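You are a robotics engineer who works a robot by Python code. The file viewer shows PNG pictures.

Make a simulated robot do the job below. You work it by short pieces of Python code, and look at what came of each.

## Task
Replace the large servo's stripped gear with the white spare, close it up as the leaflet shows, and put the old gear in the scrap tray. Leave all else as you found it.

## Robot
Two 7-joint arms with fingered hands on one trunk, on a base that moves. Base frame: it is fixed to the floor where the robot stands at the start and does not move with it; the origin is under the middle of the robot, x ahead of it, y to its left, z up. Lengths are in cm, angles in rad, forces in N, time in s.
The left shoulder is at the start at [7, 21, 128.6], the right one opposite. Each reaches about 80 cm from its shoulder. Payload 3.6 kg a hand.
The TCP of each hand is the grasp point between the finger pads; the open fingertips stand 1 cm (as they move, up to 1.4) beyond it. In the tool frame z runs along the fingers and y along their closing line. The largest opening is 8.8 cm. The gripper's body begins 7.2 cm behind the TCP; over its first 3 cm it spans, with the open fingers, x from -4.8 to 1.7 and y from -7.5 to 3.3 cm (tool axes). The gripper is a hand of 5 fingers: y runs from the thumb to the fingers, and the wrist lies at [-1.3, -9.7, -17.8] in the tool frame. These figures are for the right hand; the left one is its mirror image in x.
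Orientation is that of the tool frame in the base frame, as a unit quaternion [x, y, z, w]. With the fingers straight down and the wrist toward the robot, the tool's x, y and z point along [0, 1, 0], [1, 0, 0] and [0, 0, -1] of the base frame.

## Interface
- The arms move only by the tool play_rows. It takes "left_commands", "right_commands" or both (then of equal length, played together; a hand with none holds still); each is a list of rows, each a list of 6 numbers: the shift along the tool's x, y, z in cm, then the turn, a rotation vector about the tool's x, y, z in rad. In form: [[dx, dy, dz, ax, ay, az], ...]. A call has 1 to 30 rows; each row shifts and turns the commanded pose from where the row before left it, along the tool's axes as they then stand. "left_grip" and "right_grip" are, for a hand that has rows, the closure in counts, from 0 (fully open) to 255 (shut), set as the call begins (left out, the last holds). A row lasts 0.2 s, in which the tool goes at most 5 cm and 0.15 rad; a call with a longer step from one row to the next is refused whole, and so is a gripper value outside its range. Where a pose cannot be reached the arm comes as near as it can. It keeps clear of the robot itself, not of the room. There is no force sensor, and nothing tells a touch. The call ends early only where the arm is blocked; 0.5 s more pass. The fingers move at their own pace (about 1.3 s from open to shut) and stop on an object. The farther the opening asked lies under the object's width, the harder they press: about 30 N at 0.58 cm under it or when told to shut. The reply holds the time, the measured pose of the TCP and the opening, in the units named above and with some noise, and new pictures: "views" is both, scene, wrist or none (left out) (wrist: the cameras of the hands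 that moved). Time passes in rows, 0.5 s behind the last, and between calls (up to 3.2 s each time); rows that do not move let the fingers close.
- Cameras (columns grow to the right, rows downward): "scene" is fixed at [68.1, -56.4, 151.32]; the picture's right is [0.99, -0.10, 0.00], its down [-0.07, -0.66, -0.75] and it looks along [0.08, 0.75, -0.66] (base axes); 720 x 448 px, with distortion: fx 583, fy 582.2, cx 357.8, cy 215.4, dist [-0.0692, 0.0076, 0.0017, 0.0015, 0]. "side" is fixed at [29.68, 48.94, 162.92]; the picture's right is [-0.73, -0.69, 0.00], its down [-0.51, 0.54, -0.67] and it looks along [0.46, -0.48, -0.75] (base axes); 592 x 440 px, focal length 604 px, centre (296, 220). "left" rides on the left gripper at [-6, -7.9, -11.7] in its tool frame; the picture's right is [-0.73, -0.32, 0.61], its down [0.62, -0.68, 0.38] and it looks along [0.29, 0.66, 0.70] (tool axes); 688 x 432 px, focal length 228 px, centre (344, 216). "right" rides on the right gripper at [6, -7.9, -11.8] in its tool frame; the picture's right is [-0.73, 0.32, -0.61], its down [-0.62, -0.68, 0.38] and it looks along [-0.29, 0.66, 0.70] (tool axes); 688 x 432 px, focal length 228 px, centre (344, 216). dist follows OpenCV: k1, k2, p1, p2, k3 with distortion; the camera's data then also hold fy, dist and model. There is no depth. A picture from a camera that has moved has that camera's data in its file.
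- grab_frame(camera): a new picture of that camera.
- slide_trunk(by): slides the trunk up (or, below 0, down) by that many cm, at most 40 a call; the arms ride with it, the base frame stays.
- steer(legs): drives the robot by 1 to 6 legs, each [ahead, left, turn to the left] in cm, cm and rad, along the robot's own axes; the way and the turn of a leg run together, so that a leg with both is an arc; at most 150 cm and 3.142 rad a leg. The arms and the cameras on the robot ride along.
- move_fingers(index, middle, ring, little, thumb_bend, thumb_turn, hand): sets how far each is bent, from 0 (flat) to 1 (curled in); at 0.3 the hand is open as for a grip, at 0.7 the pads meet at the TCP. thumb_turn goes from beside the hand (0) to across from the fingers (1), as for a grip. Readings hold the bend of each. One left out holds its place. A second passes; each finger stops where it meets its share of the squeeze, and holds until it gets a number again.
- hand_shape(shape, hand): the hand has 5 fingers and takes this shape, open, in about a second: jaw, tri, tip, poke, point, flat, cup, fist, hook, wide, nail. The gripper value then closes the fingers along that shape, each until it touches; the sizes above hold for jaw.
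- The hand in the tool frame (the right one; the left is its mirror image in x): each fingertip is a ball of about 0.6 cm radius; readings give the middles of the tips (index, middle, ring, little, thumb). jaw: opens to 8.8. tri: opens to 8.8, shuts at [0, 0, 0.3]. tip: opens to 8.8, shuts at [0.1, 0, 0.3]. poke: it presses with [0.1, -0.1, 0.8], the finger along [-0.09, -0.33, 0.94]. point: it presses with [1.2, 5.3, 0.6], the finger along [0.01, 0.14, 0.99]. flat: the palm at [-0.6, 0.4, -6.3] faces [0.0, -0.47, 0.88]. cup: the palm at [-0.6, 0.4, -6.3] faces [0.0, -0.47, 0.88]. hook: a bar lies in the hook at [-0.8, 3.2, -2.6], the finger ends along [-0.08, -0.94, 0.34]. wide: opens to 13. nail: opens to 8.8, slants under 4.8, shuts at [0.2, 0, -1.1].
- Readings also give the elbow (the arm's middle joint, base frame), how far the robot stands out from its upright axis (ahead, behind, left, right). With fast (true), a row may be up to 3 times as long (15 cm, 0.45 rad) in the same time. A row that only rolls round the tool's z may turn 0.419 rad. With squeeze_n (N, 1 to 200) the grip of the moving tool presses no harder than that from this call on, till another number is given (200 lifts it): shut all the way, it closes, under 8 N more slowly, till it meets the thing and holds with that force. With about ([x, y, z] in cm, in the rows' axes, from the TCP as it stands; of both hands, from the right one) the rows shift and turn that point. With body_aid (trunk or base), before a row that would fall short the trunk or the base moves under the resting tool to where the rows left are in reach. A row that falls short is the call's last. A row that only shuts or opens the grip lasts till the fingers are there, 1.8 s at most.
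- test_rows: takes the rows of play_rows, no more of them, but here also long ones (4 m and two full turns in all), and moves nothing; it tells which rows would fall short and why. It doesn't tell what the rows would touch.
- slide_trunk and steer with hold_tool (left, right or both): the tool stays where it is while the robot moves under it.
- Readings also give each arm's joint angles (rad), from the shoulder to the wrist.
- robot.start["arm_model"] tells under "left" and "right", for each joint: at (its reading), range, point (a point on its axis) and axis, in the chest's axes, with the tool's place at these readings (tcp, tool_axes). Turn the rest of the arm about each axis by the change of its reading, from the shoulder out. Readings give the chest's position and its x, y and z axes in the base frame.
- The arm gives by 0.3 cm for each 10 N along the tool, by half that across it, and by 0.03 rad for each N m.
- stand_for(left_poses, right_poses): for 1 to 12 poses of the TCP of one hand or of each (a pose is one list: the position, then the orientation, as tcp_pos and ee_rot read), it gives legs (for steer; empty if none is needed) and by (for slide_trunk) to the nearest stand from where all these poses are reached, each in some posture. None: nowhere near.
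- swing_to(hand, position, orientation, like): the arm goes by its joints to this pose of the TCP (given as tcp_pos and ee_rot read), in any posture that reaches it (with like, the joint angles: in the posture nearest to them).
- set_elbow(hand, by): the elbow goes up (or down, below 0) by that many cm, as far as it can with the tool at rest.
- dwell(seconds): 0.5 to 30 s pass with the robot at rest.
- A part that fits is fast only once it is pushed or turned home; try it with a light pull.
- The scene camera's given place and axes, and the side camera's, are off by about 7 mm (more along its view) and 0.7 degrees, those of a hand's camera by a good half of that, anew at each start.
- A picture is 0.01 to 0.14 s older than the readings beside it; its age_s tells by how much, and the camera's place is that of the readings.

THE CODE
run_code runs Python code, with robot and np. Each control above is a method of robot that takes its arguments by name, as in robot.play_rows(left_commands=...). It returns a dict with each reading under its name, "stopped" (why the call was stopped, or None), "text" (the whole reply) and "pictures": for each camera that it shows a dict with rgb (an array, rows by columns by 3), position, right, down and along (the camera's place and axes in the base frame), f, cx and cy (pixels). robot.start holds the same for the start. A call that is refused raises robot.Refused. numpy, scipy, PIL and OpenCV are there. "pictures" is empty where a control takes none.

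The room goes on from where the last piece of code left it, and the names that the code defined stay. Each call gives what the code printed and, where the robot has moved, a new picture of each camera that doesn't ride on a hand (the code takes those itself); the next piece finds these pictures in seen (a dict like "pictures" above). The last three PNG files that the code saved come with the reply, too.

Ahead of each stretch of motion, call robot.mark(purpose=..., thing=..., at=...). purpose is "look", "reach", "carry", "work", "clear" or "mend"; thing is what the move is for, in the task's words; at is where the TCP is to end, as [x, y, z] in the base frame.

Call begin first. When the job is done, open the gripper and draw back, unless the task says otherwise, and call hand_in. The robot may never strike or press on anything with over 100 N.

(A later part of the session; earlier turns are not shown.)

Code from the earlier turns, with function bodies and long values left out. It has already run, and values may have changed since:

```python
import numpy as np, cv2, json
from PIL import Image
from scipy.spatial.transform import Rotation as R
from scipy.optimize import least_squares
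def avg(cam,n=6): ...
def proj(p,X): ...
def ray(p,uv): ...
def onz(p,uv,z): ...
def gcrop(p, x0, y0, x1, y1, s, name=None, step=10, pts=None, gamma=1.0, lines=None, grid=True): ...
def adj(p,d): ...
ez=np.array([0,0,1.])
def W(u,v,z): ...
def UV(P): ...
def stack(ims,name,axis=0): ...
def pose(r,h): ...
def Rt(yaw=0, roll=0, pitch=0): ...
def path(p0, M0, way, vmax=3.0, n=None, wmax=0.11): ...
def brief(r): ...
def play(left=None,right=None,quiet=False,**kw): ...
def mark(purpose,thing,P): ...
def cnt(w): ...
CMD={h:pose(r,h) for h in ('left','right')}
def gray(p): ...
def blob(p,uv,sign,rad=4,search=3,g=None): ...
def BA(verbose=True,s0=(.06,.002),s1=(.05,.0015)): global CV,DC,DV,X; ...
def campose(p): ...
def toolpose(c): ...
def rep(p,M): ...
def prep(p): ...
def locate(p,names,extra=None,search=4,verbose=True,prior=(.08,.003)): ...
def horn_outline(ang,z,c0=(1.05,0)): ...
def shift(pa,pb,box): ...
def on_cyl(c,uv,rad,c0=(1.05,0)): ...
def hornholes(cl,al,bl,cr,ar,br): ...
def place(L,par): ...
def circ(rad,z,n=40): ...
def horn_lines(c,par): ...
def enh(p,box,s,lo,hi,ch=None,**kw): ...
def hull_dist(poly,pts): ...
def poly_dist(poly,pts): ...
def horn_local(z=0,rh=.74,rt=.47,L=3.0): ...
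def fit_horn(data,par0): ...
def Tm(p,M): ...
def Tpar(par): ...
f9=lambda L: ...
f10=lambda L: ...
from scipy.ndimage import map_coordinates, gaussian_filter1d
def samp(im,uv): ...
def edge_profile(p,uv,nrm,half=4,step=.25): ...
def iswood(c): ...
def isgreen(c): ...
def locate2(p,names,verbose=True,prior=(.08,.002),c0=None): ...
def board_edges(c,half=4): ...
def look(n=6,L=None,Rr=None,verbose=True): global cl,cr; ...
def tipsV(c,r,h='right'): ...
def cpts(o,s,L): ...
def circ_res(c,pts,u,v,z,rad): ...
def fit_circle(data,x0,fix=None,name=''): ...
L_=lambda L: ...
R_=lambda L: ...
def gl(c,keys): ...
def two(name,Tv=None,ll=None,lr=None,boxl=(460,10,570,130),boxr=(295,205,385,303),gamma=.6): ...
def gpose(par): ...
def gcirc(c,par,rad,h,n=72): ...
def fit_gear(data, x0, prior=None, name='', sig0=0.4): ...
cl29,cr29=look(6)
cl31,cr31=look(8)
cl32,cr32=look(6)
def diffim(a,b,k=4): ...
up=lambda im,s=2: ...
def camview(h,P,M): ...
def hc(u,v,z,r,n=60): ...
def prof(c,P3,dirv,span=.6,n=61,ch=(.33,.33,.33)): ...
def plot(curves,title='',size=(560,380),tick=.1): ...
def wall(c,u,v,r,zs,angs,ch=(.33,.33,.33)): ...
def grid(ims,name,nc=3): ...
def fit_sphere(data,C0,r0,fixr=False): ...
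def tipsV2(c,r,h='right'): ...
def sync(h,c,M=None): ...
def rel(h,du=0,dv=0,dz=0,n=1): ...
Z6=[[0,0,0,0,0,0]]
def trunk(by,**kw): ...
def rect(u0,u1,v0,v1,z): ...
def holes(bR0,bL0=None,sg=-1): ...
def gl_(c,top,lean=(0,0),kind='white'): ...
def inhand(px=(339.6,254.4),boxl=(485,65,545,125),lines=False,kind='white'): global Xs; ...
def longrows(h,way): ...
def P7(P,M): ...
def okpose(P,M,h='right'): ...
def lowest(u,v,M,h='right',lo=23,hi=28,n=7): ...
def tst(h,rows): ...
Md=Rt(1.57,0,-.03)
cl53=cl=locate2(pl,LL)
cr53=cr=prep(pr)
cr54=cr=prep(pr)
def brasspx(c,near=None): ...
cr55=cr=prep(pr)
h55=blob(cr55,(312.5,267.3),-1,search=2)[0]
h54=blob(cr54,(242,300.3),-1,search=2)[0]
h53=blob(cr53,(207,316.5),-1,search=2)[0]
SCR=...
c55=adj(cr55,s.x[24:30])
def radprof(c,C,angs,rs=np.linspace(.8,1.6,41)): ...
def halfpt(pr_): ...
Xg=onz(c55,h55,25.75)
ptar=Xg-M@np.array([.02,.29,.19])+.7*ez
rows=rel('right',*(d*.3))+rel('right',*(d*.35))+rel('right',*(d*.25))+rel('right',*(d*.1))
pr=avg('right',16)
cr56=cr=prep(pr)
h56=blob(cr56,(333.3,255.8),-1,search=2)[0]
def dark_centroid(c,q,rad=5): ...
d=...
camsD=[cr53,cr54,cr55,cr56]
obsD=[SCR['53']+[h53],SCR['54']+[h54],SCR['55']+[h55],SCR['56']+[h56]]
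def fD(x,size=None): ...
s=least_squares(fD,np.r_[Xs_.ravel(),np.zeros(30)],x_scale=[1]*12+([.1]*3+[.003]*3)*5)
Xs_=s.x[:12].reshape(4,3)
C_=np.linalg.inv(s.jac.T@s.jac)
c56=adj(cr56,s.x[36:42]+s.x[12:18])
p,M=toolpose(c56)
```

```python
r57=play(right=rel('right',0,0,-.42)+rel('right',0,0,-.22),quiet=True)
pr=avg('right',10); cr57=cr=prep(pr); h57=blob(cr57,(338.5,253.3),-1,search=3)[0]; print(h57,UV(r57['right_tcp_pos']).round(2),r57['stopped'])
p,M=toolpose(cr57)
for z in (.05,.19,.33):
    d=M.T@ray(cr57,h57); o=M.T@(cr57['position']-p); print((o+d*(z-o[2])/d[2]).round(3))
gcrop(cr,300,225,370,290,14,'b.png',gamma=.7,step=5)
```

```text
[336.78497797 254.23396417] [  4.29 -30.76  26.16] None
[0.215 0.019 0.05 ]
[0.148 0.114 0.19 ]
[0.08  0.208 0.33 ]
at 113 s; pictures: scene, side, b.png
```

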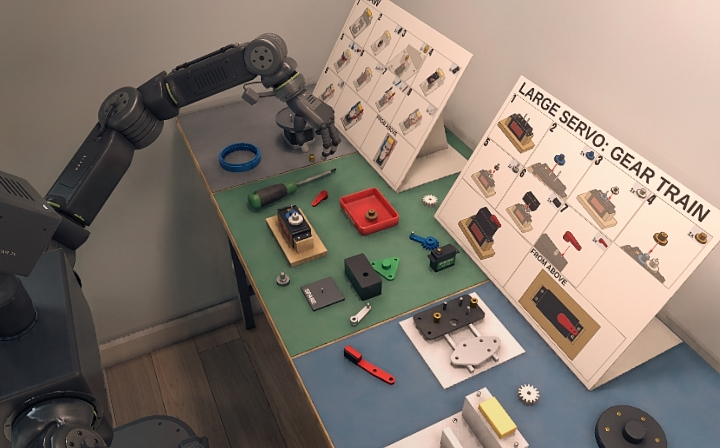

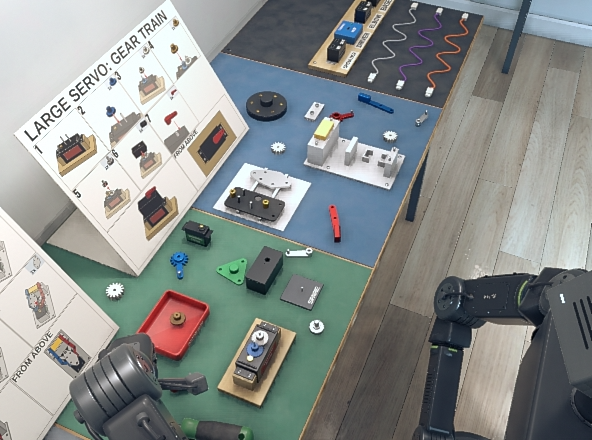

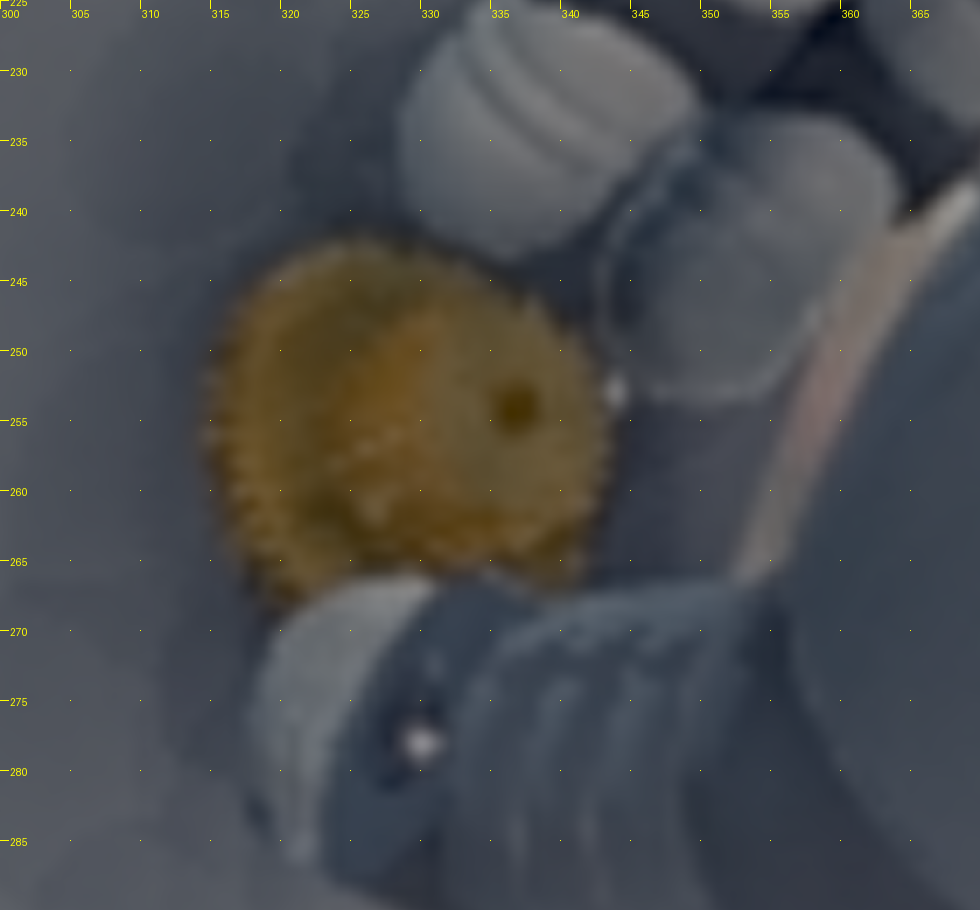

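```python
print(r57['text'])
for dz in (-.1,-.15,-.2,-.25,-.3,-.35,-.4,-.5): print(dz,tst('right',rel('right',0,0,dz,1))[:140])
print(rep(*toolpose(cr57)),rep(*toolpose(cr56)))
```

```text
time: 112.6
left_tcp_pos: [69.43, 35.23, 88.75]
left_ee_rot: [0.866, 0.5, -0.001, 0.001]
left_grip_width: 2.99
left_shape: tri
left_bend: [0.57, 0.57, 0.95, 0.96, 0.55, 1.0]
left_fingertips: [[-0.73, 2.03, 0.4], [0.73, 2.01, 0.3], [2.05, -0.49, -4.7], [2.98, -0.7, -5.23], [-0.01, -2.23, 0.18]]
left_joint angles: [2.135, 0.658, -1.726, 1.086, 2.136, -1.351, -0.4]
left_elbow: [34.33, 41.28, 95.26]
right_tcp_pos: [37.21, 5.82, 26.16]
right_ee_rot: [-0.172, 0.985, 0.016, -0.002]
right_grip_width: 1.8
right_shape: tri
right_bend: [0.61, 0.61, 0.95, 0.96, 0.62, 1.0]
right_fingertips: [[0.65, 1.52, 0.37], [-0.69, 1.49, 0.34], [-2.1, -0.57, -4.61], [-3.09, -0.68, -5.13], [-0.02, -1.71, 0.3]]
right_joint angles: [0.649, 0.454, -1.951, 1.749, -2.875, 0.483, -2.817]
right_elbow: [52.87, -26.26, 58.17]
right joints allow a turn about the tool's z of: [0.0, -0.524]
trunk travel left (down, up): [-35.2, 58.8]
robot x, y, heading: [19.97, -4.56, 0.351]
stands out: [65.3, 26.7, 44.2, 39.0]
chest position: [20.04, -4.2, 81.6]
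chest axes: [[0.9398, 0.3417, -0.0025], [-0.3417, 0.9398, -0.0006], [0.0021, 0.0014, 1.0]]
-0.1 every row is in reach
-0.15 every row is in reach
-0.2 every row is in reach
-0.25 every row is in reach
-0.3 every row is in reach
-0.35 right hand would fall short: row 1 (row 1: the arm would meet the robot's body; short by 0.3 cm and 0.0 rad; no clear posture reaches the la
-0.4 right hand would fall short: row 1 (row 1: the arm would meet the robot's body; short by 0.4 cm and 0.0 rad; no clear posture reaches the la
-0.5 right hand would fall short: row 1 (row 1: the arm would meet the robot's body; short by 0.5 cm and 0.0 rad; no clear posture reaches the la
uvz [  4.195 -30.672  26.158] rot [-0.0265  0.0231 -1.5725] uvz [  4.226 -30.835  26.514] rot [-0.0261  0.022  -1.5738]
at 113 s; pictures: scene, side
```

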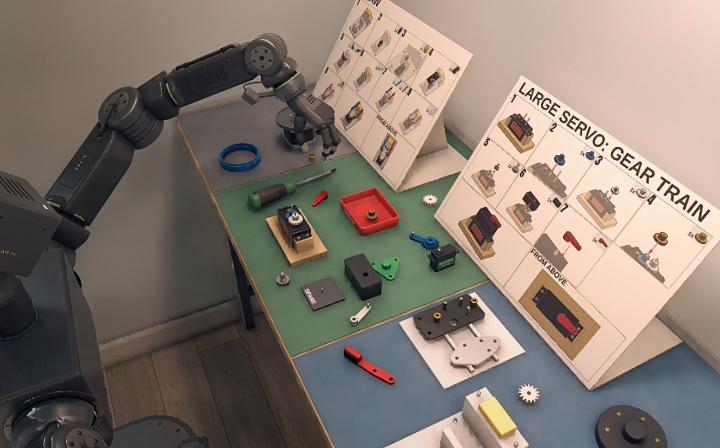

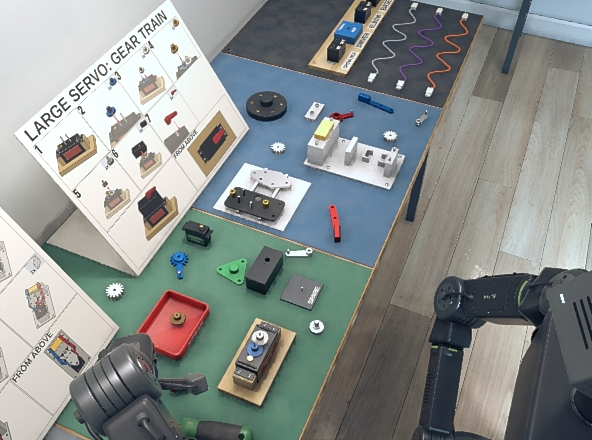

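```python
for pit,rol in [(-.03,0),(0,0),(.03,0),(.06,0),(-.06,0),(-.12,0),(0,.05),(0,-.05)]:
    M_=Rt(1.57,rol,pit); z=lowest(4.2,-30.75,M_,lo=25,hi=27,n=7)
    T=np.array([[.72,.98,.30],[-.7,.98,.30],[0,-1.0,.2]])@M_.T
    print(pit,rol,z,'closed tip heights',(z+T[:,2]).round(2))
```

```text
-0.03 0 26.08 closed tip heights [25.81 25.81 25.85]
0 0 26.03 closed tip heights [25.73 25.73 25.83]
0.03 0 26.09 closed tip heights [25.76 25.76 25.92]
0.06 0 26.12 closed tip heights [25.76 25.76 25.98]
-0.06 0 26.16 closed tip heights [25.92 25.92 25.9 ]
-0.12 0 26.27 closed tip heights [26.09 26.09 25.95]
0 0.05 26.03 closed tip heights [25.77 25.7  25.83]
0 -0.05 26.08 closed tip heights [25.74 25.82 25.88]
at 113 s; pictures: scene, side
```

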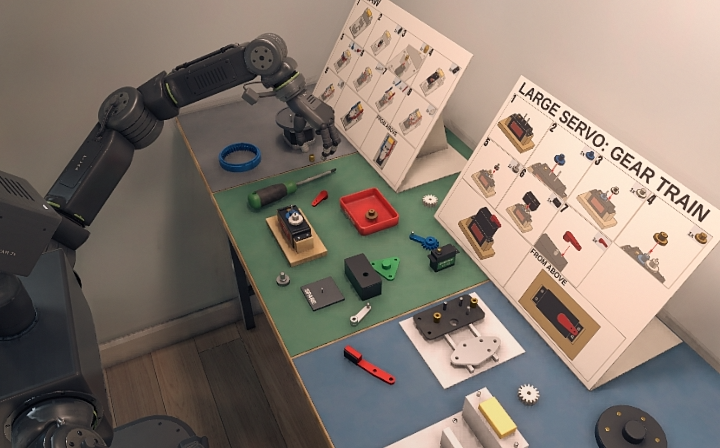

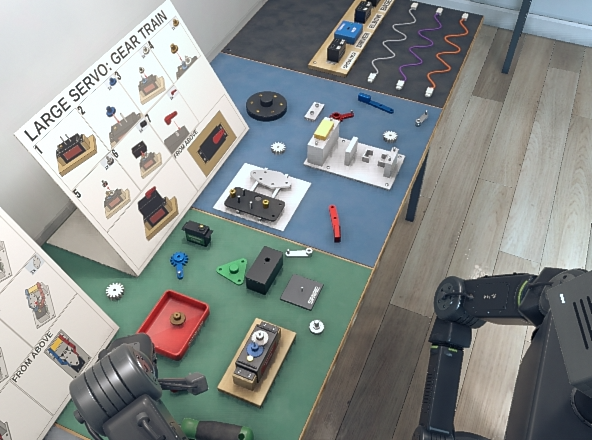

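```python
p,M=CMD['right']
r58=play(right=[[0,0,0,.013,0,0],[0,0,0,.013,0,0]],right_grip=cnt(1.42),quiet=True)
print(r58['right_grip_width'],UV(r58['right_tcp_pos']).round(2))
print(tst('right',rel('right',0,0,-.06,4))[:100])
r59=play(right=rel('right',0,0,-.06,4))
pr=avg('right',10); cr59=cr=prep(pr); h59=blob(cr59,(338.5,253.3),-1,search=3)[0]; print(h59,UV(r59['right_tcp_pos']).round(2),r59['stopped'])
def rayT(c,h,zs=(.05,.19,.33)):
    p,M=toolpose(c); d=M.T@ray(c,h); o=M.T@(c['position']-p); print([(o+d*(z-o[2])/d[2]).round(3) for z in zs])
rayT(cr59,h59)
gcrop(cr,300,225,370,290,14,'b.png',gamma=.7,step=5)
```

```text
1.36 [  4.17 -30.65  26.21]
every row is in reach
t 114.4 trunk [20.04, -4.2, 81.6]
left uvz [-12.47   9.52  88.75] err [ 0.05  0.03 -0.03] rot err [-0.001 -0.003 -0.001] w 2.99 tips [[-0.73, 2.03, 0.4], [0.73, 2.01, 0.3], [-0.01, -2.23, 0.18]] q [ 2.13  0.66 -1.73  1.09  2.14 -1.35 -0.4 ]
right uvz [  4.09 -30.72  26.11] err [-0.09  0.05  0.2 ] rot err [-0.002  0.001 -0.001] w 1.33 tips [[0.75, 1.39, 0.45], [-0.67, 1.27, 0.33], [-0.01, -1.37, 0.24]] q [ 0.66  0.44 -1.96  1.75 -2.86  0.52 -2.82]
[336.87684126 254.6600986 ] [  4.09 -30.72  26.11] None
[array([ 0.195, -0.004,  0.05 ]), array([0.128, 0.09 , 0.19 ]), array([0.06 , 0.185, 0.33 ])]
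at 114 s; pictures: scene, side, b.png
```

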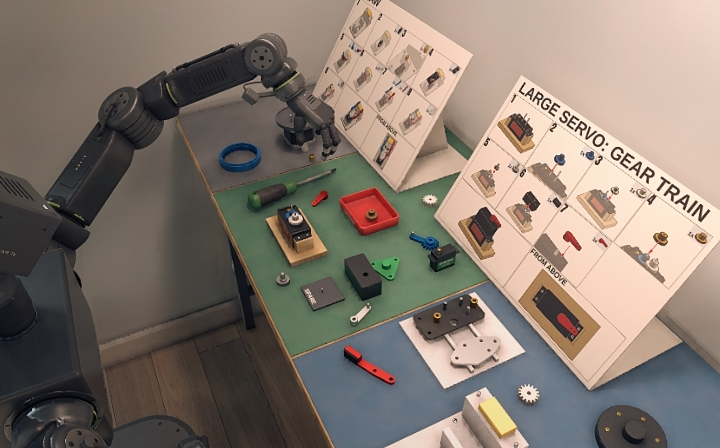

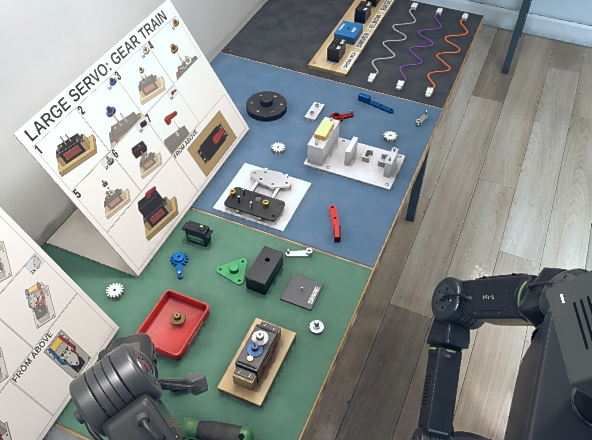

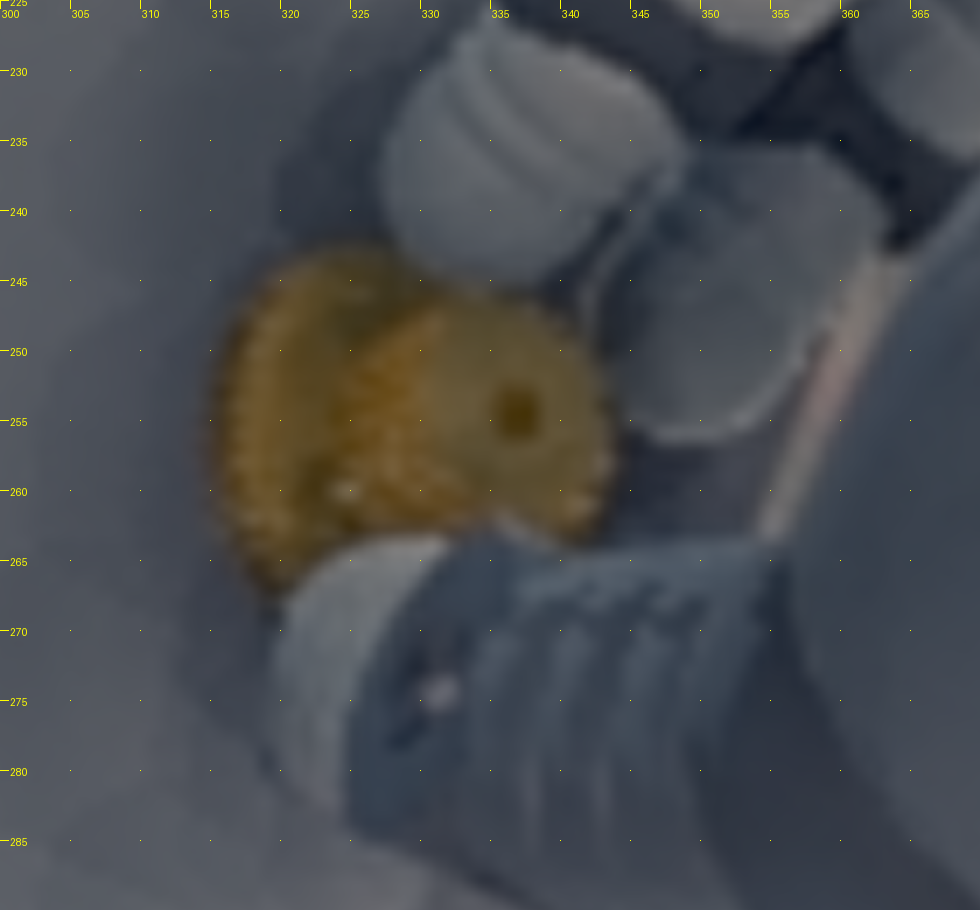

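```python
r60=play(right=Z6*4,right_grip=250,squeeze_n=1.5)
pr=avg('right',10); cr60=cr=prep(pr); h60=blob(cr60,(337,254.5),-1,search=3)[0]; print(h60); rayT(cr60,h60,(.3,.4,.5))
r61=trunk(.5)
pr=avg('right',10); cr61=cr=prep(pr); h61=blob(cr61,(337,254.5),-1,search=3)[0]; print(h61); rayT(cr61,h61,(.3,.4,.5))
stack([gcrop(c,310,228,360,278,12,gamma=.55) for c in (cr59,cr60,cr61)],'b.png',1)
```

```text
t 115.5 trunk [20.04, -4.2, 81.6]
left uvz [-12.47   9.52  88.75] err [ 0.05  0.03 -0.03] rot err [-0.001 -0.003 -0.001] w 2.99 tips [[-0.73, 2.03, 0.4], [0.73, 2.01, 0.3], [-0.01, -2.23, 0.18]] q [ 2.13  0.66 -1.73  1.09  2.14 -1.35 -0.4 ]
right uvz [  4.28 -30.68  26.15] err [0.11 0.09 0.24] rot err [-0.002  0.001 -0.001] w 0.65 tips [[0.69, 0.75, 0.36], [-0.7, 1.06, 0.28], [0.0, -0.99, 0.28]] q [ 0.66  0.44 -1.96  1.75 -2.86  0.52 -2.82]
[334.16874543 252.388994  ]
[array([0.338, 0.175, 0.3  ]), array([0.292, 0.242, 0.4  ]), array([0.246, 0.31 , 0.5  ])]
t 116.3 trunk [19.95, -4.12, 81.79]
left uvz [-12.46   9.64  89.18] err [ 0.07  0.16 -0.1 ] rot err [ 0.    -0.004  0.001] w 2.99 tips [[-0.73, 2.03, 0.4], [0.73, 2.01, 0.3], [-0.01, -2.23, 0.18]] q [ 2.14  0.65 -1.73  1.08  2.14 -1.35 -0.4 ]
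right uvz [  4.15 -30.72  26.68] err [-0.02  0.05  0.27] rot err [-0.002  0.001 -0.001] w 0.65 tips [[0.69, 0.75, 0.36], [-0.7, 1.06, 0.28], [0.0, -0.99, 0.28]] q [ 0.65  0.44 -1.95  1.76 -2.84  0.52 -2.83]
[334.17579952 255.94434245]
[array([ 0.227, -0.058,  0.3  ]), array([0.18 , 0.008, 0.4  ]), array([0.133, 0.074, 0.5  ])]
at 116 s; pictures: scene, side, b.png
```

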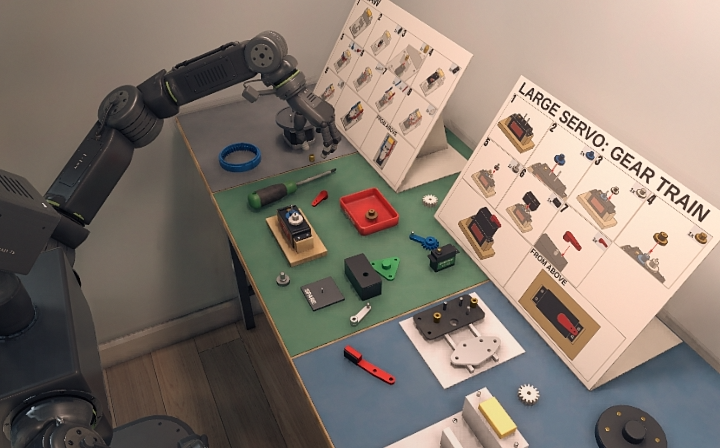

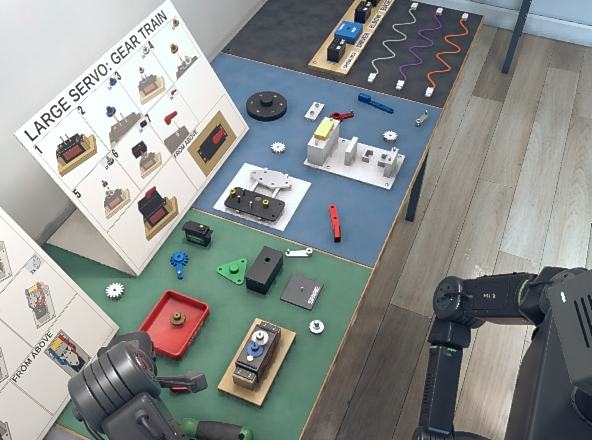

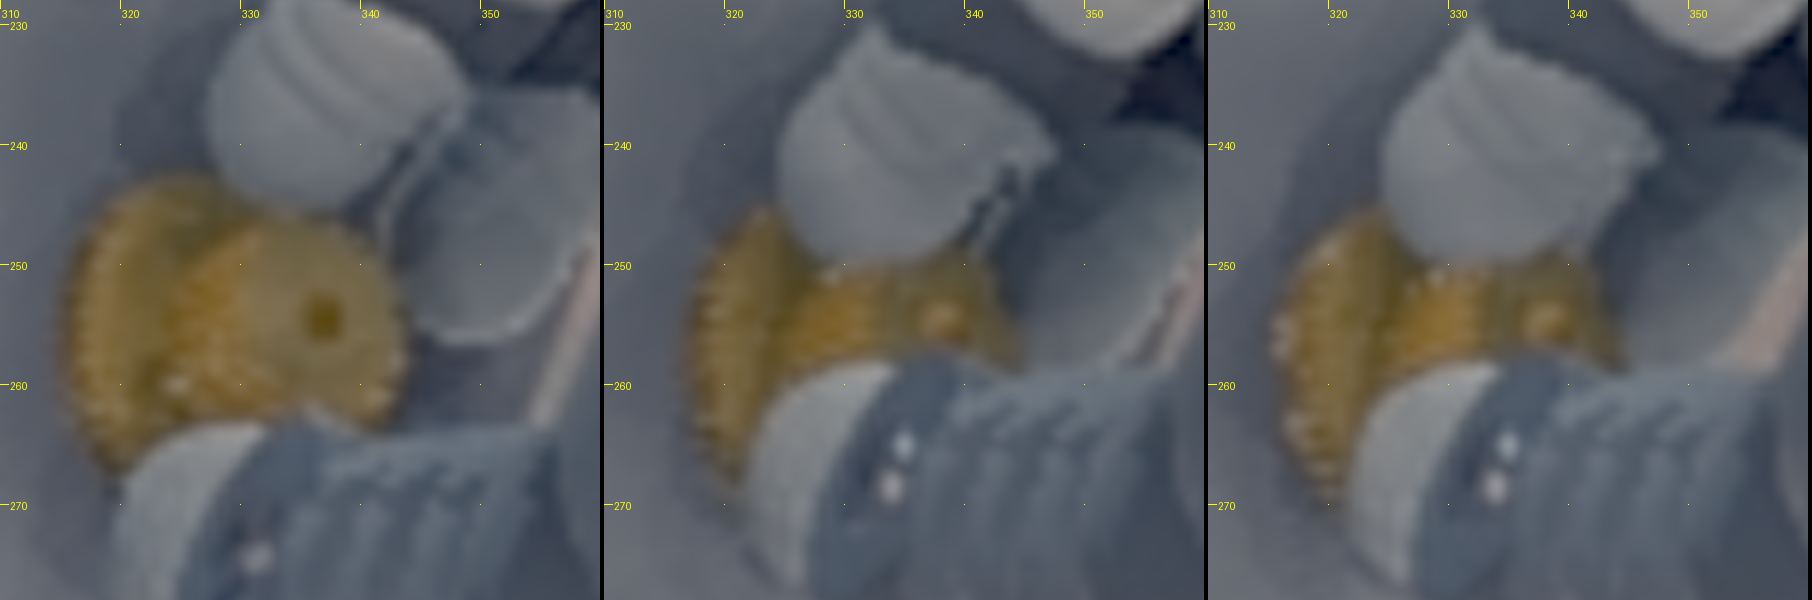

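```python
r62=robot.dwell(seconds=2.0); brief(r62)
pr=avg('right',16); cr62=cr=prep(pr)
def reg(a,b,box,ch=(1,0,-1)):
    x0,y0,x1,y1=box; ga=cv2.GaussianBlur(a['rgbf']@np.array(ch,np.float32),(0,0),.7); gb=cv2.GaussianBlur(b['rgbf']@np.array(ch,np.float32),(0,0),.7)
    yy,xx=np.mgrid[y0:y1,x0:x1]; A=ga[yy,xx]
    f=lambda x:(x[2]*map_coordinates(gb,[yy+x[1],xx+x[0]],order=3)+x[3]-A).ravel()
    s=least_squares(f,[0,0,1,0]); return s.x[:2].round(2)
for a_,b_ in ((cr60,cr61),(cr61,cr62)):
    print('disc',reg(a_,b_,(313,248,322,265)),'hole',reg(a_,b_,(334,251,342,257)),'index',reg(a_,b_,(322,232,345,247),(.33,.33,.33)),'thumb',reg(a_,b_,(325,260,345,275),(.33,.33,.33)))
stack([gcrop(c,310,228,360,278,12,gamma=.55) for c in (cr60,cr61,cr62)],'b.png',1)
```

```text
t 118.3 trunk [19.94, -4.13, 81.79]
left uvz [-12.47   9.6   89.19] err [ 0.05  0.12 -0.09] rot err [-0.002 -0.004 -0.001] w 2.99 tips [[-0.73, 2.03, 0.4], [0.73, 2.01, 0.3], [-0.01, -2.23, 0.18]] q [ 2.14  0.65 -1.73  1.08  2.14 -1.35 -0.4 ]
right uvz [  4.16 -30.71  26.69] err [-0.02  0.06  0.28] rot err [-0.002  0.001 -0.001] w 0.71 tips [[0.69, 0.75, 0.36], [-0.7, 1.06, 0.28], [0.1, -0.88, 0.17]] q [ 0.65  0.44 -1.95  1.76 -2.84  0.52 -2.83]
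disc [-0.74 -0.02] hole [0.01 0.04] index [0. 0.] thumb [0.   0.02]
disc [-0.16  0.03] hole [ 0. -0.] index [-0.02 -0.01] thumb [ 0.08 -1.33]
at 118 s; pictures: scene, side, b.png
```

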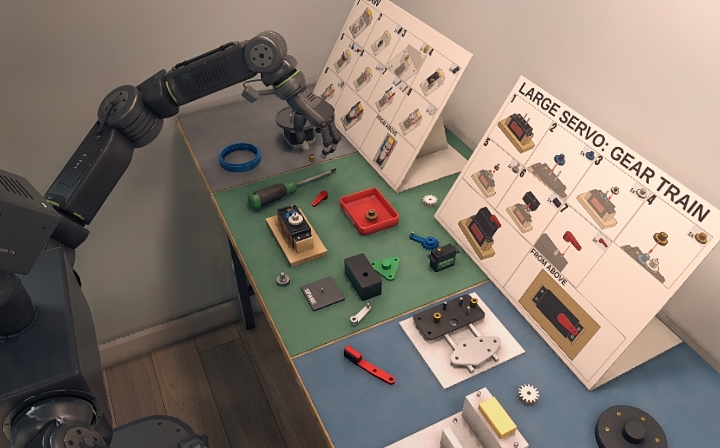

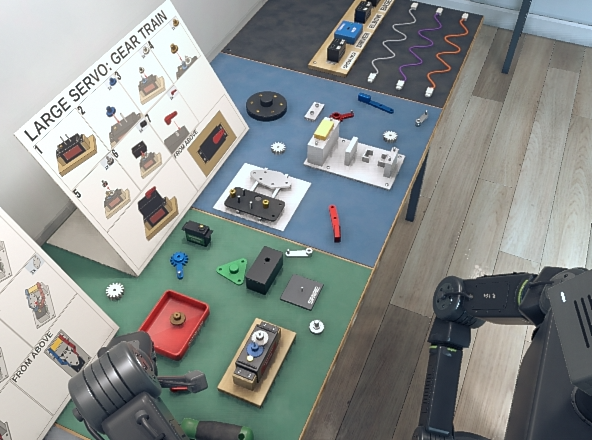

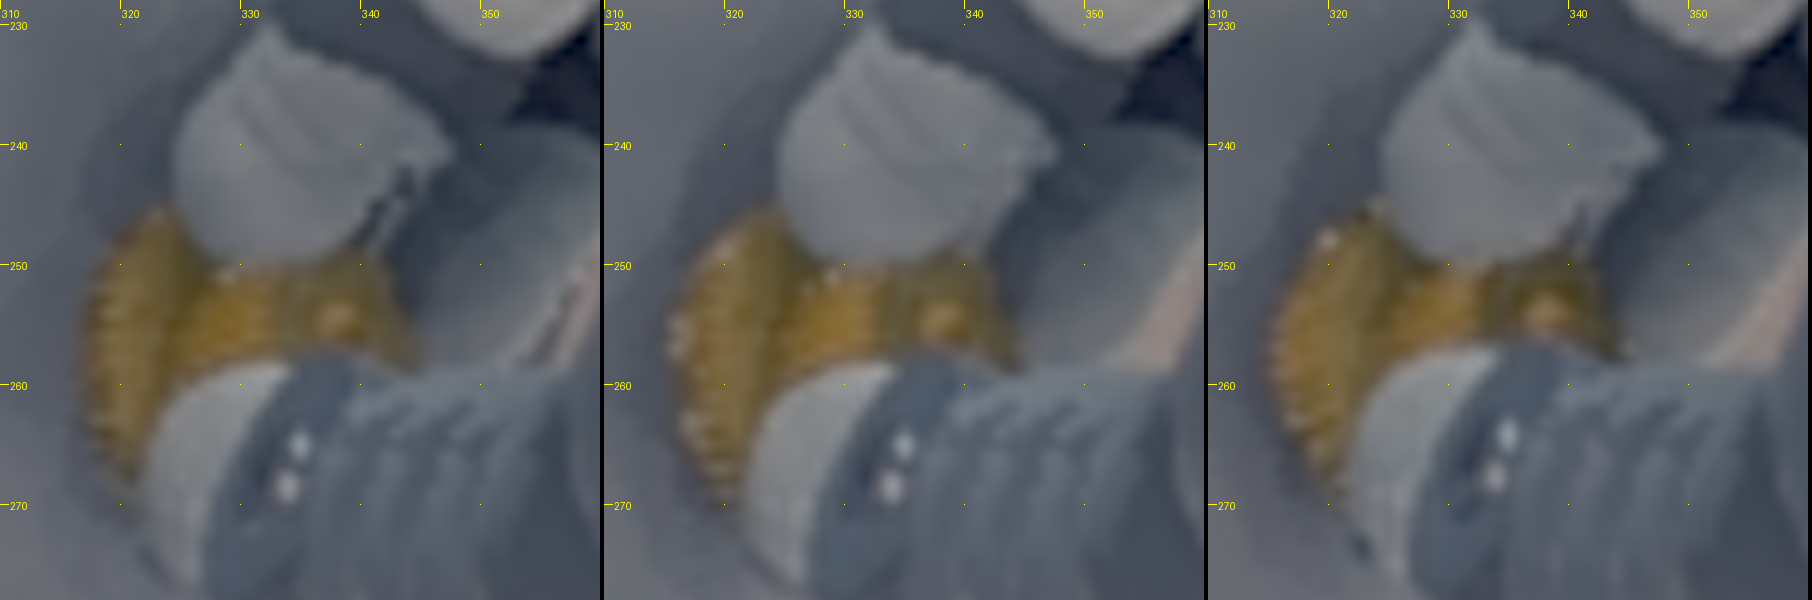

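```python
r63=robot.dwell(seconds=2.0); brief(r63)
pr=avg('right',16); cr63=cr=prep(pr)
for a_,b_ in ((cr61,cr62),(cr62,cr63)):
    print('disc',reg(a_,b_,(313,248,322,265)),'hole',reg(a_,b_,(335,251,342,256),(1,0,0)),'index',reg(a_,b_,(322,232,345,247),(.33,.33,.33)),'thumb',reg(a_,b_,(325,260,345,275),(.33,.33,.33)),'middle',reg(a_,b_,(346,238,364,257),(.33,.33,.33)))
stack([enh(c,(310,228,365,278),11,10,120,gamma=.8) for c in (cr61,cr62,cr63)],'b.png',1)
```

```text
t 120.3 trunk [19.94, -4.13, 81.79]
left uvz [-12.47   9.6   89.19] err [ 0.05  0.12 -0.09] rot err [-0.002 -0.004 -0.001] w 2.99 tips [[-0.73, 2.03, 0.4], [0.73, 2.01, 0.3], [-0.01, -2.23, 0.18]] q [ 2.14  0.65 -1.73  1.08  2.14 -1.35 -0.4 ]
right uvz [  4.16 -30.71  26.69] err [-0.02  0.06  0.28] rot err [-0.002  0.001 -0.001] w 0.78 tips [[0.69, 0.75, 0.36], [-0.7, 1.06, 0.28], [-0.02, -1.04, 0.22]] q [ 0.65  0.44 -1.95  1.76 -2.84  0.52 -2.83]
disc [-0.16  0.03] hole [ 0.   -0.14] index [-0.02 -0.01] thumb [ 0.08 -1.33] middle [-0.01 -0.02]
disc [ 0.52 -0.01] hole [0.   0.05] index [-0.02  0.08] thumb [0.04 0.7 ] middle [0.02 0.16]
at 120 s; pictures: scene, side, b.png
```

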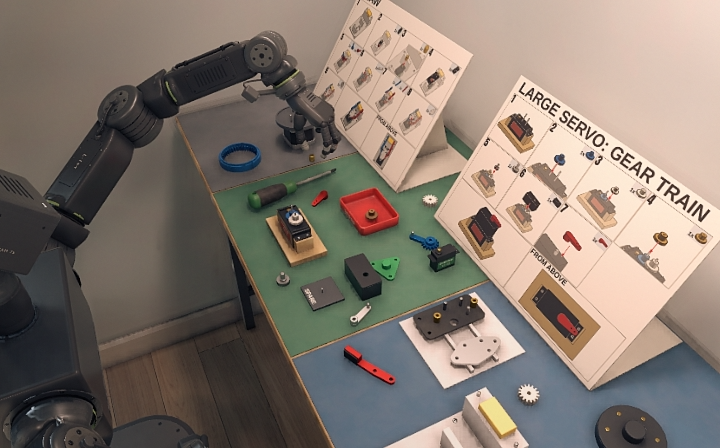

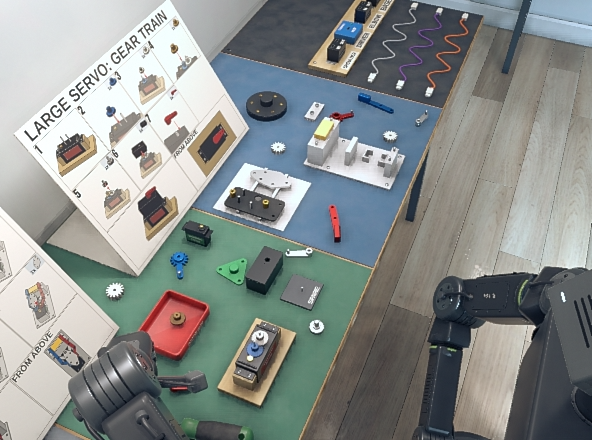

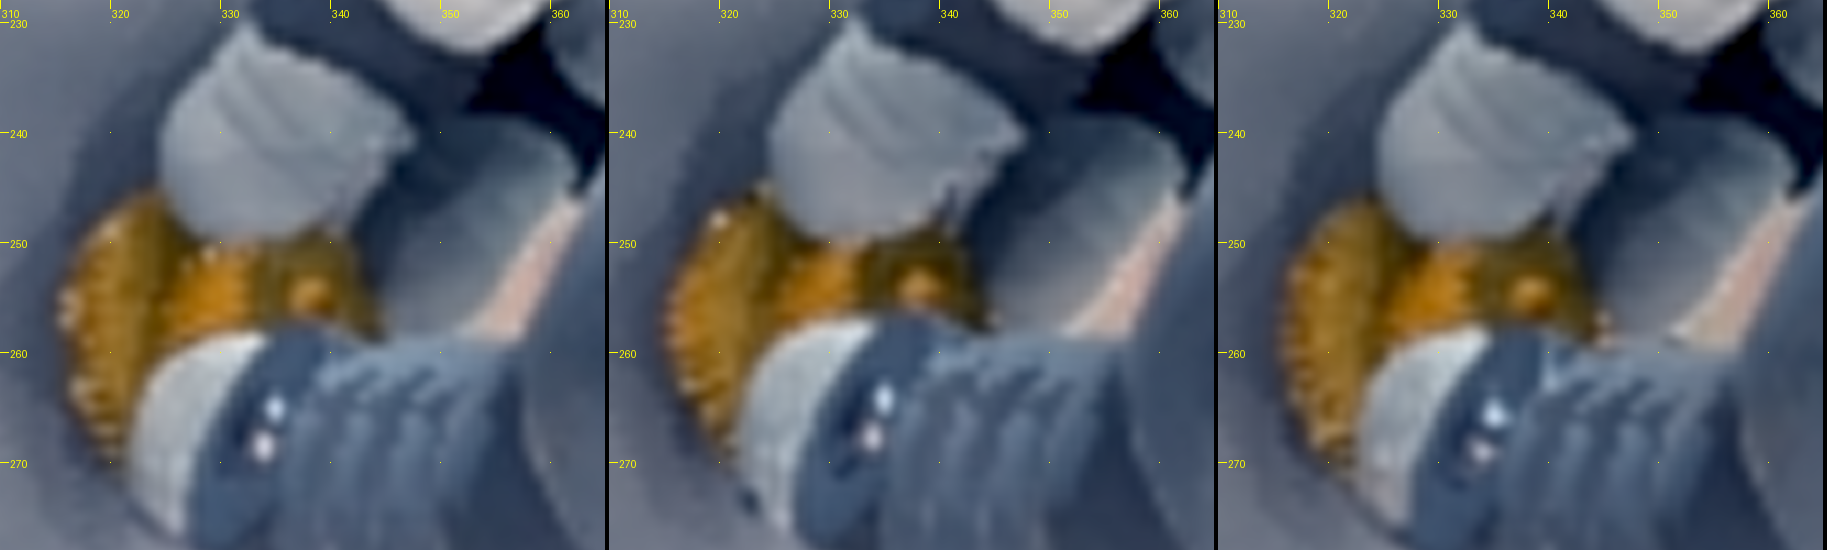

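```python
mark('mend','brass gear',W(-.606,-.25,89.3))
r64=trunk(39.5,hold_tool='left')
pr=avg('right',12); cr64=cr=prep(pr)
stack([enh(c,(310,228,365,278),11,10,hi,gamma=.8) for c,hi in ((cr61,120),(cr63,120),(cr64,160))],'b.png',1)
print(UV(r64['left_elbow']).round(1))
```

```text
t 126.7 trunk [20.18, -3.95, 121.3]
left uvz [-12.52   9.52  89.09] err [-0.    0.03 -0.19] rot err [-0.002 -0.004 -0.001] w 2.99 tips [[-0.73, 2.03, 0.4], [0.73, 2.01, 0.3], [-0.01, -2.23, 0.18]] q [ 1.5   0.78 -1.92  1.36  1.94 -0.56 -0.52]
right uvz [  4.09 -30.6   66.14] err [-0.09  0.17  0.23] rot err [-0.002  0.001 -0.001] w 0.74 tips [[0.69, 0.75, 0.36], [-0.7, 1.06, 0.28], [-0.02, -1.04, 0.22]] q [ 0.65  0.45 -1.95  1.76 -2.85  0.53 -2.83]
[-32.9 -20.  118.6]
at 127 s; pictures: scene, side, b.png
```

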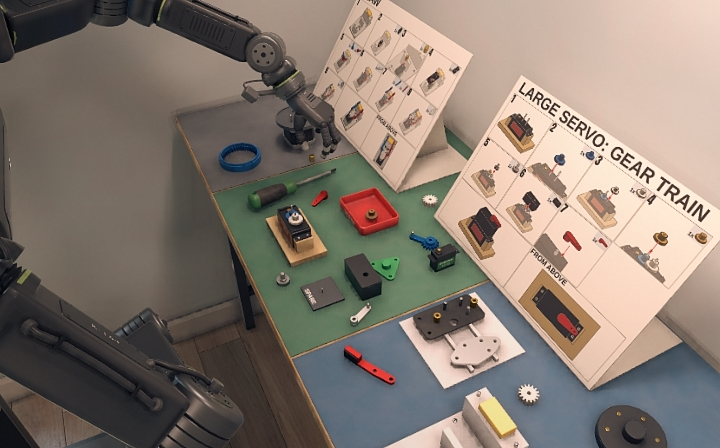

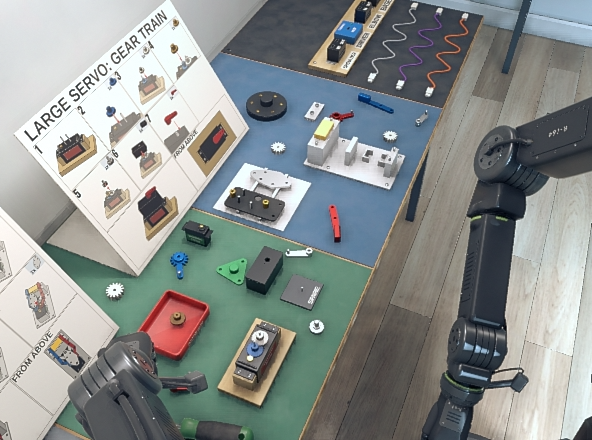

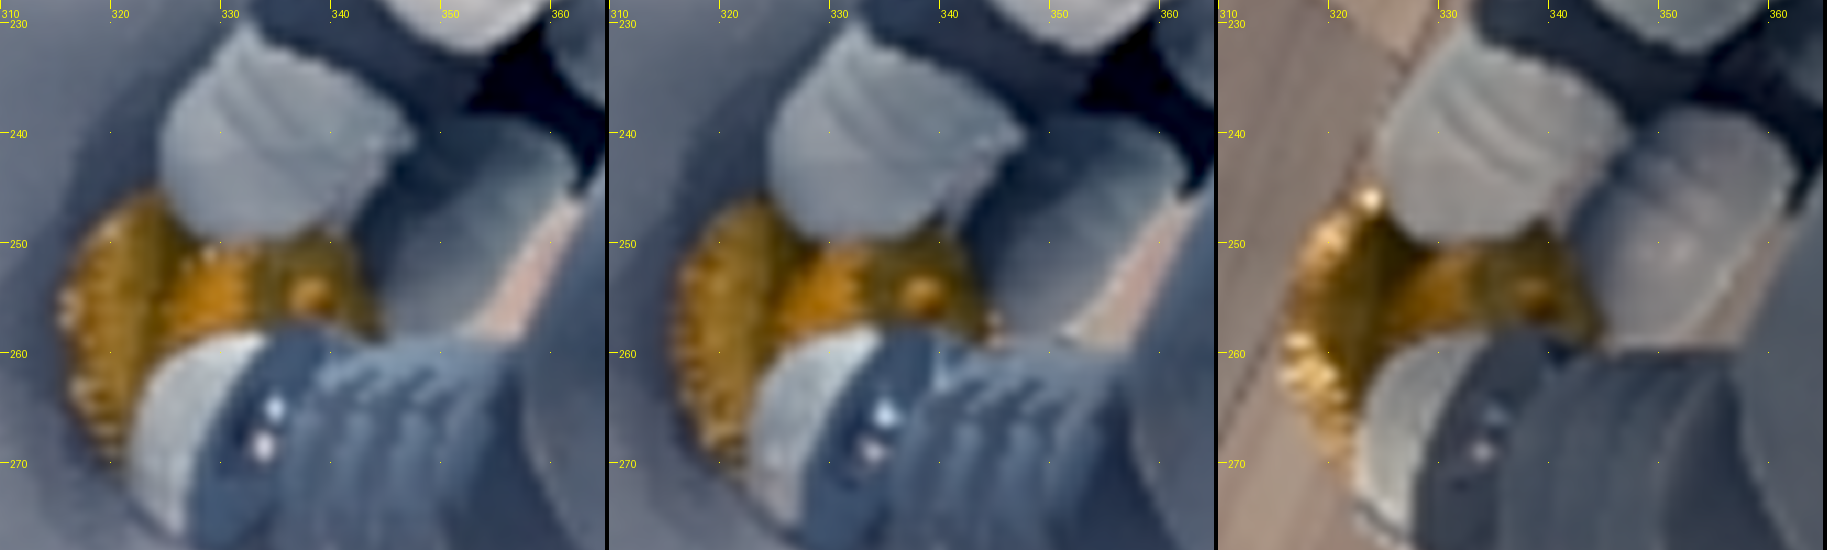

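```python
Mb=Rt(0,0,-.01); Md2=CMD['right'][1]
CMD['right']=(pose(r64,'right')[0],Md2)
way=[(W(4.1,-30.6,76),Md2),(W(4,-24,86.5),Md2),(W(3,-14,91.3),Rt(.9,0,-.006)),(W(-.3,-3,90.6),Rt(.1,0,-.01)),(W(-.62,-.25,89.6),Mb)]
rows=path(*CMD['right'],way,vmax=3.8,wmax=.125)
print(len(rows),np.linalg.norm(np.array(rows)[:,3:],axis=1).max(),np.linalg.norm(np.array(rows)[:,:3],axis=1).max())
t=tst('right',rows); print(t)
if t.startswith('every'):
    mark('carry','brass gear',W(-.606,-.25,87.6))
    r65=play(right=rows)
    cl65,cr65=look(12,Rr=['wl','wg','sc+n','sc+f'])
    a=gcrop(cl,485,45,545,105,15,gamma=.7,step=5); b=gcrop(cr,300,230,360,290,15,gamma=.7,step=5)
    stack([a,b],'a.png',1)
```

```text
24 0.12037740929218844 3.6226162120719065
every row is in reach
t 132.1 trunk [20.08, -3.87, 121.65]
left uvz [-12.39   9.5   89.06] err [ 0.13  0.02 -0.22] rot err [-0.002 -0.001  0.002] w 2.99 tips [[-0.73, 2.03, 0.4], [0.73, 2.01, 0.3], [-0.01, -2.23, 0.18]] q [ 1.5   0.78 -1.93  1.36  1.93 -0.56 -0.51]
right uvz [-0.67 -0.25 89.62] err [-0.05 -0.    0.02] rot err [-0.005  0.003  0.   ] w 0.67 tips [[0.69, 0.75, 0.36], [-0.7, 1.06, 0.28], [0.04, -1.06, 0.28]] q [ 1.5   0.06 -1.95  1.62 -2.36  1.29 -1.31]
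loc left d [-0.032  0.015  0.074  0.002  0.    -0.   ] edges 80 rms 0.18 {'g1': [-0.0, -0.0], 'ss': [-0.1, 0.3], 'bp': [0.1, 0.6], 'sc+n': [0.9, -0.2], 'sc+f': [0.1, -0.3]}
   tool uvz [-12.399   9.58   89.179] rot [ 0.0008 -0.0022  0.8704]
loc right d [ 0.045 -0.074  0.152 -0.003  0.001  0.001] edges 63 rms 0.33 {'wl': [-0.3, -0.3], 'sc+n': [-0.6, -0.7], 'sc+f': [-0.4, -0.4]}
   tool uvz [-0.628 -0.309 89.632] rot [-0.0163  0.0019 -0.0034]
at 132 s; pictures: scene, side, a.png
```

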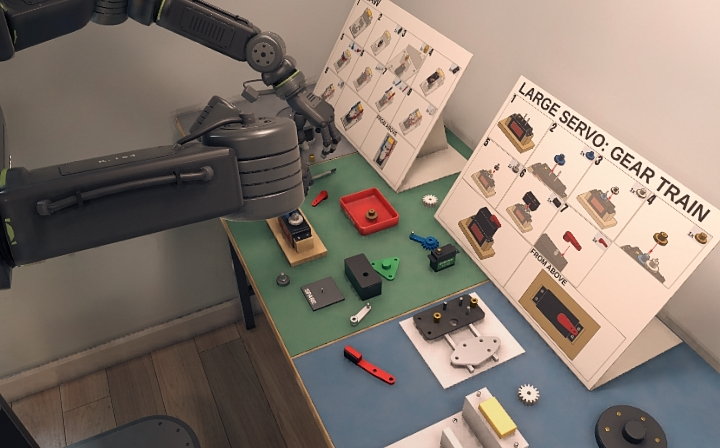

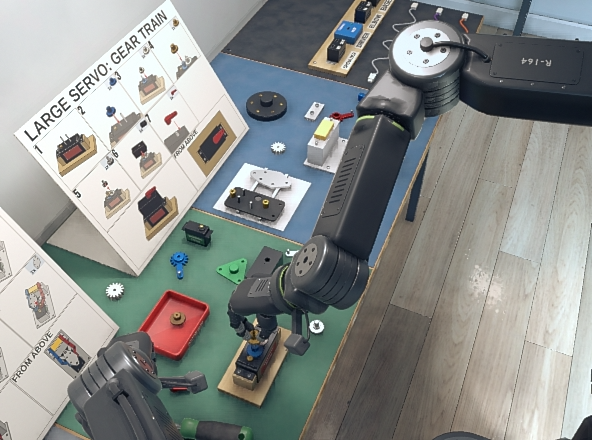

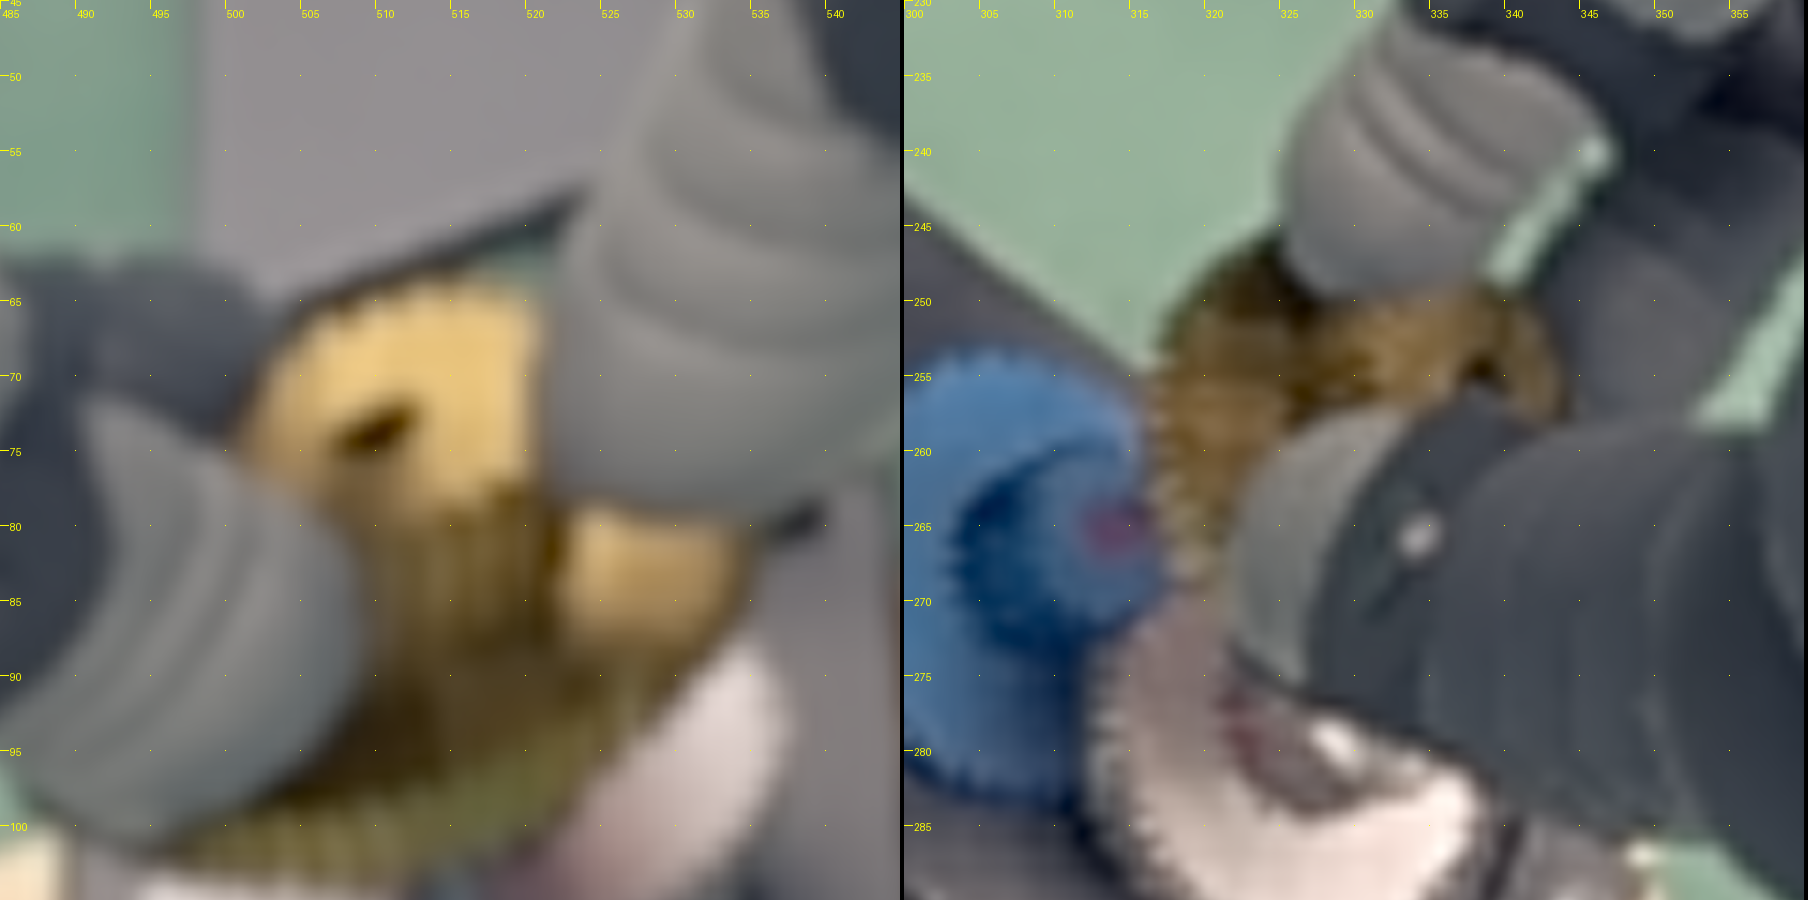

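```python
Xs=holes((338.3,254.5),(510.3,73.5))
a=gcrop(cl,480,55,545,115,14,gamma=.7,step=5,lines=gl_(cl,Xs,kind='brass')); b=gcrop(cr,305,235,355,280,18,gamma=.7,step=5,lines=gl_(cr,Xs,kind='brass'))
stack([a,b],'a.png',1)
a=gcrop(cl31,480,72,545,132,14,gamma=.7,step=5,lines=gl_(cl31,W(-.606,0,87.16),kind='brass')); b=gcrop(cl,480,55,545,115,14,gamma=.7,step=5)
stack([a,b],'b.png',1)
```

```text
px [338.62 254.72] [510.56  73.81] hole [-0.572 -0.04  89.265] [-0.3 -0.3 -0.5  0.2] tool [-0.057  0.263  0.371]
at 132 s; pictures: a.png, b.png
```

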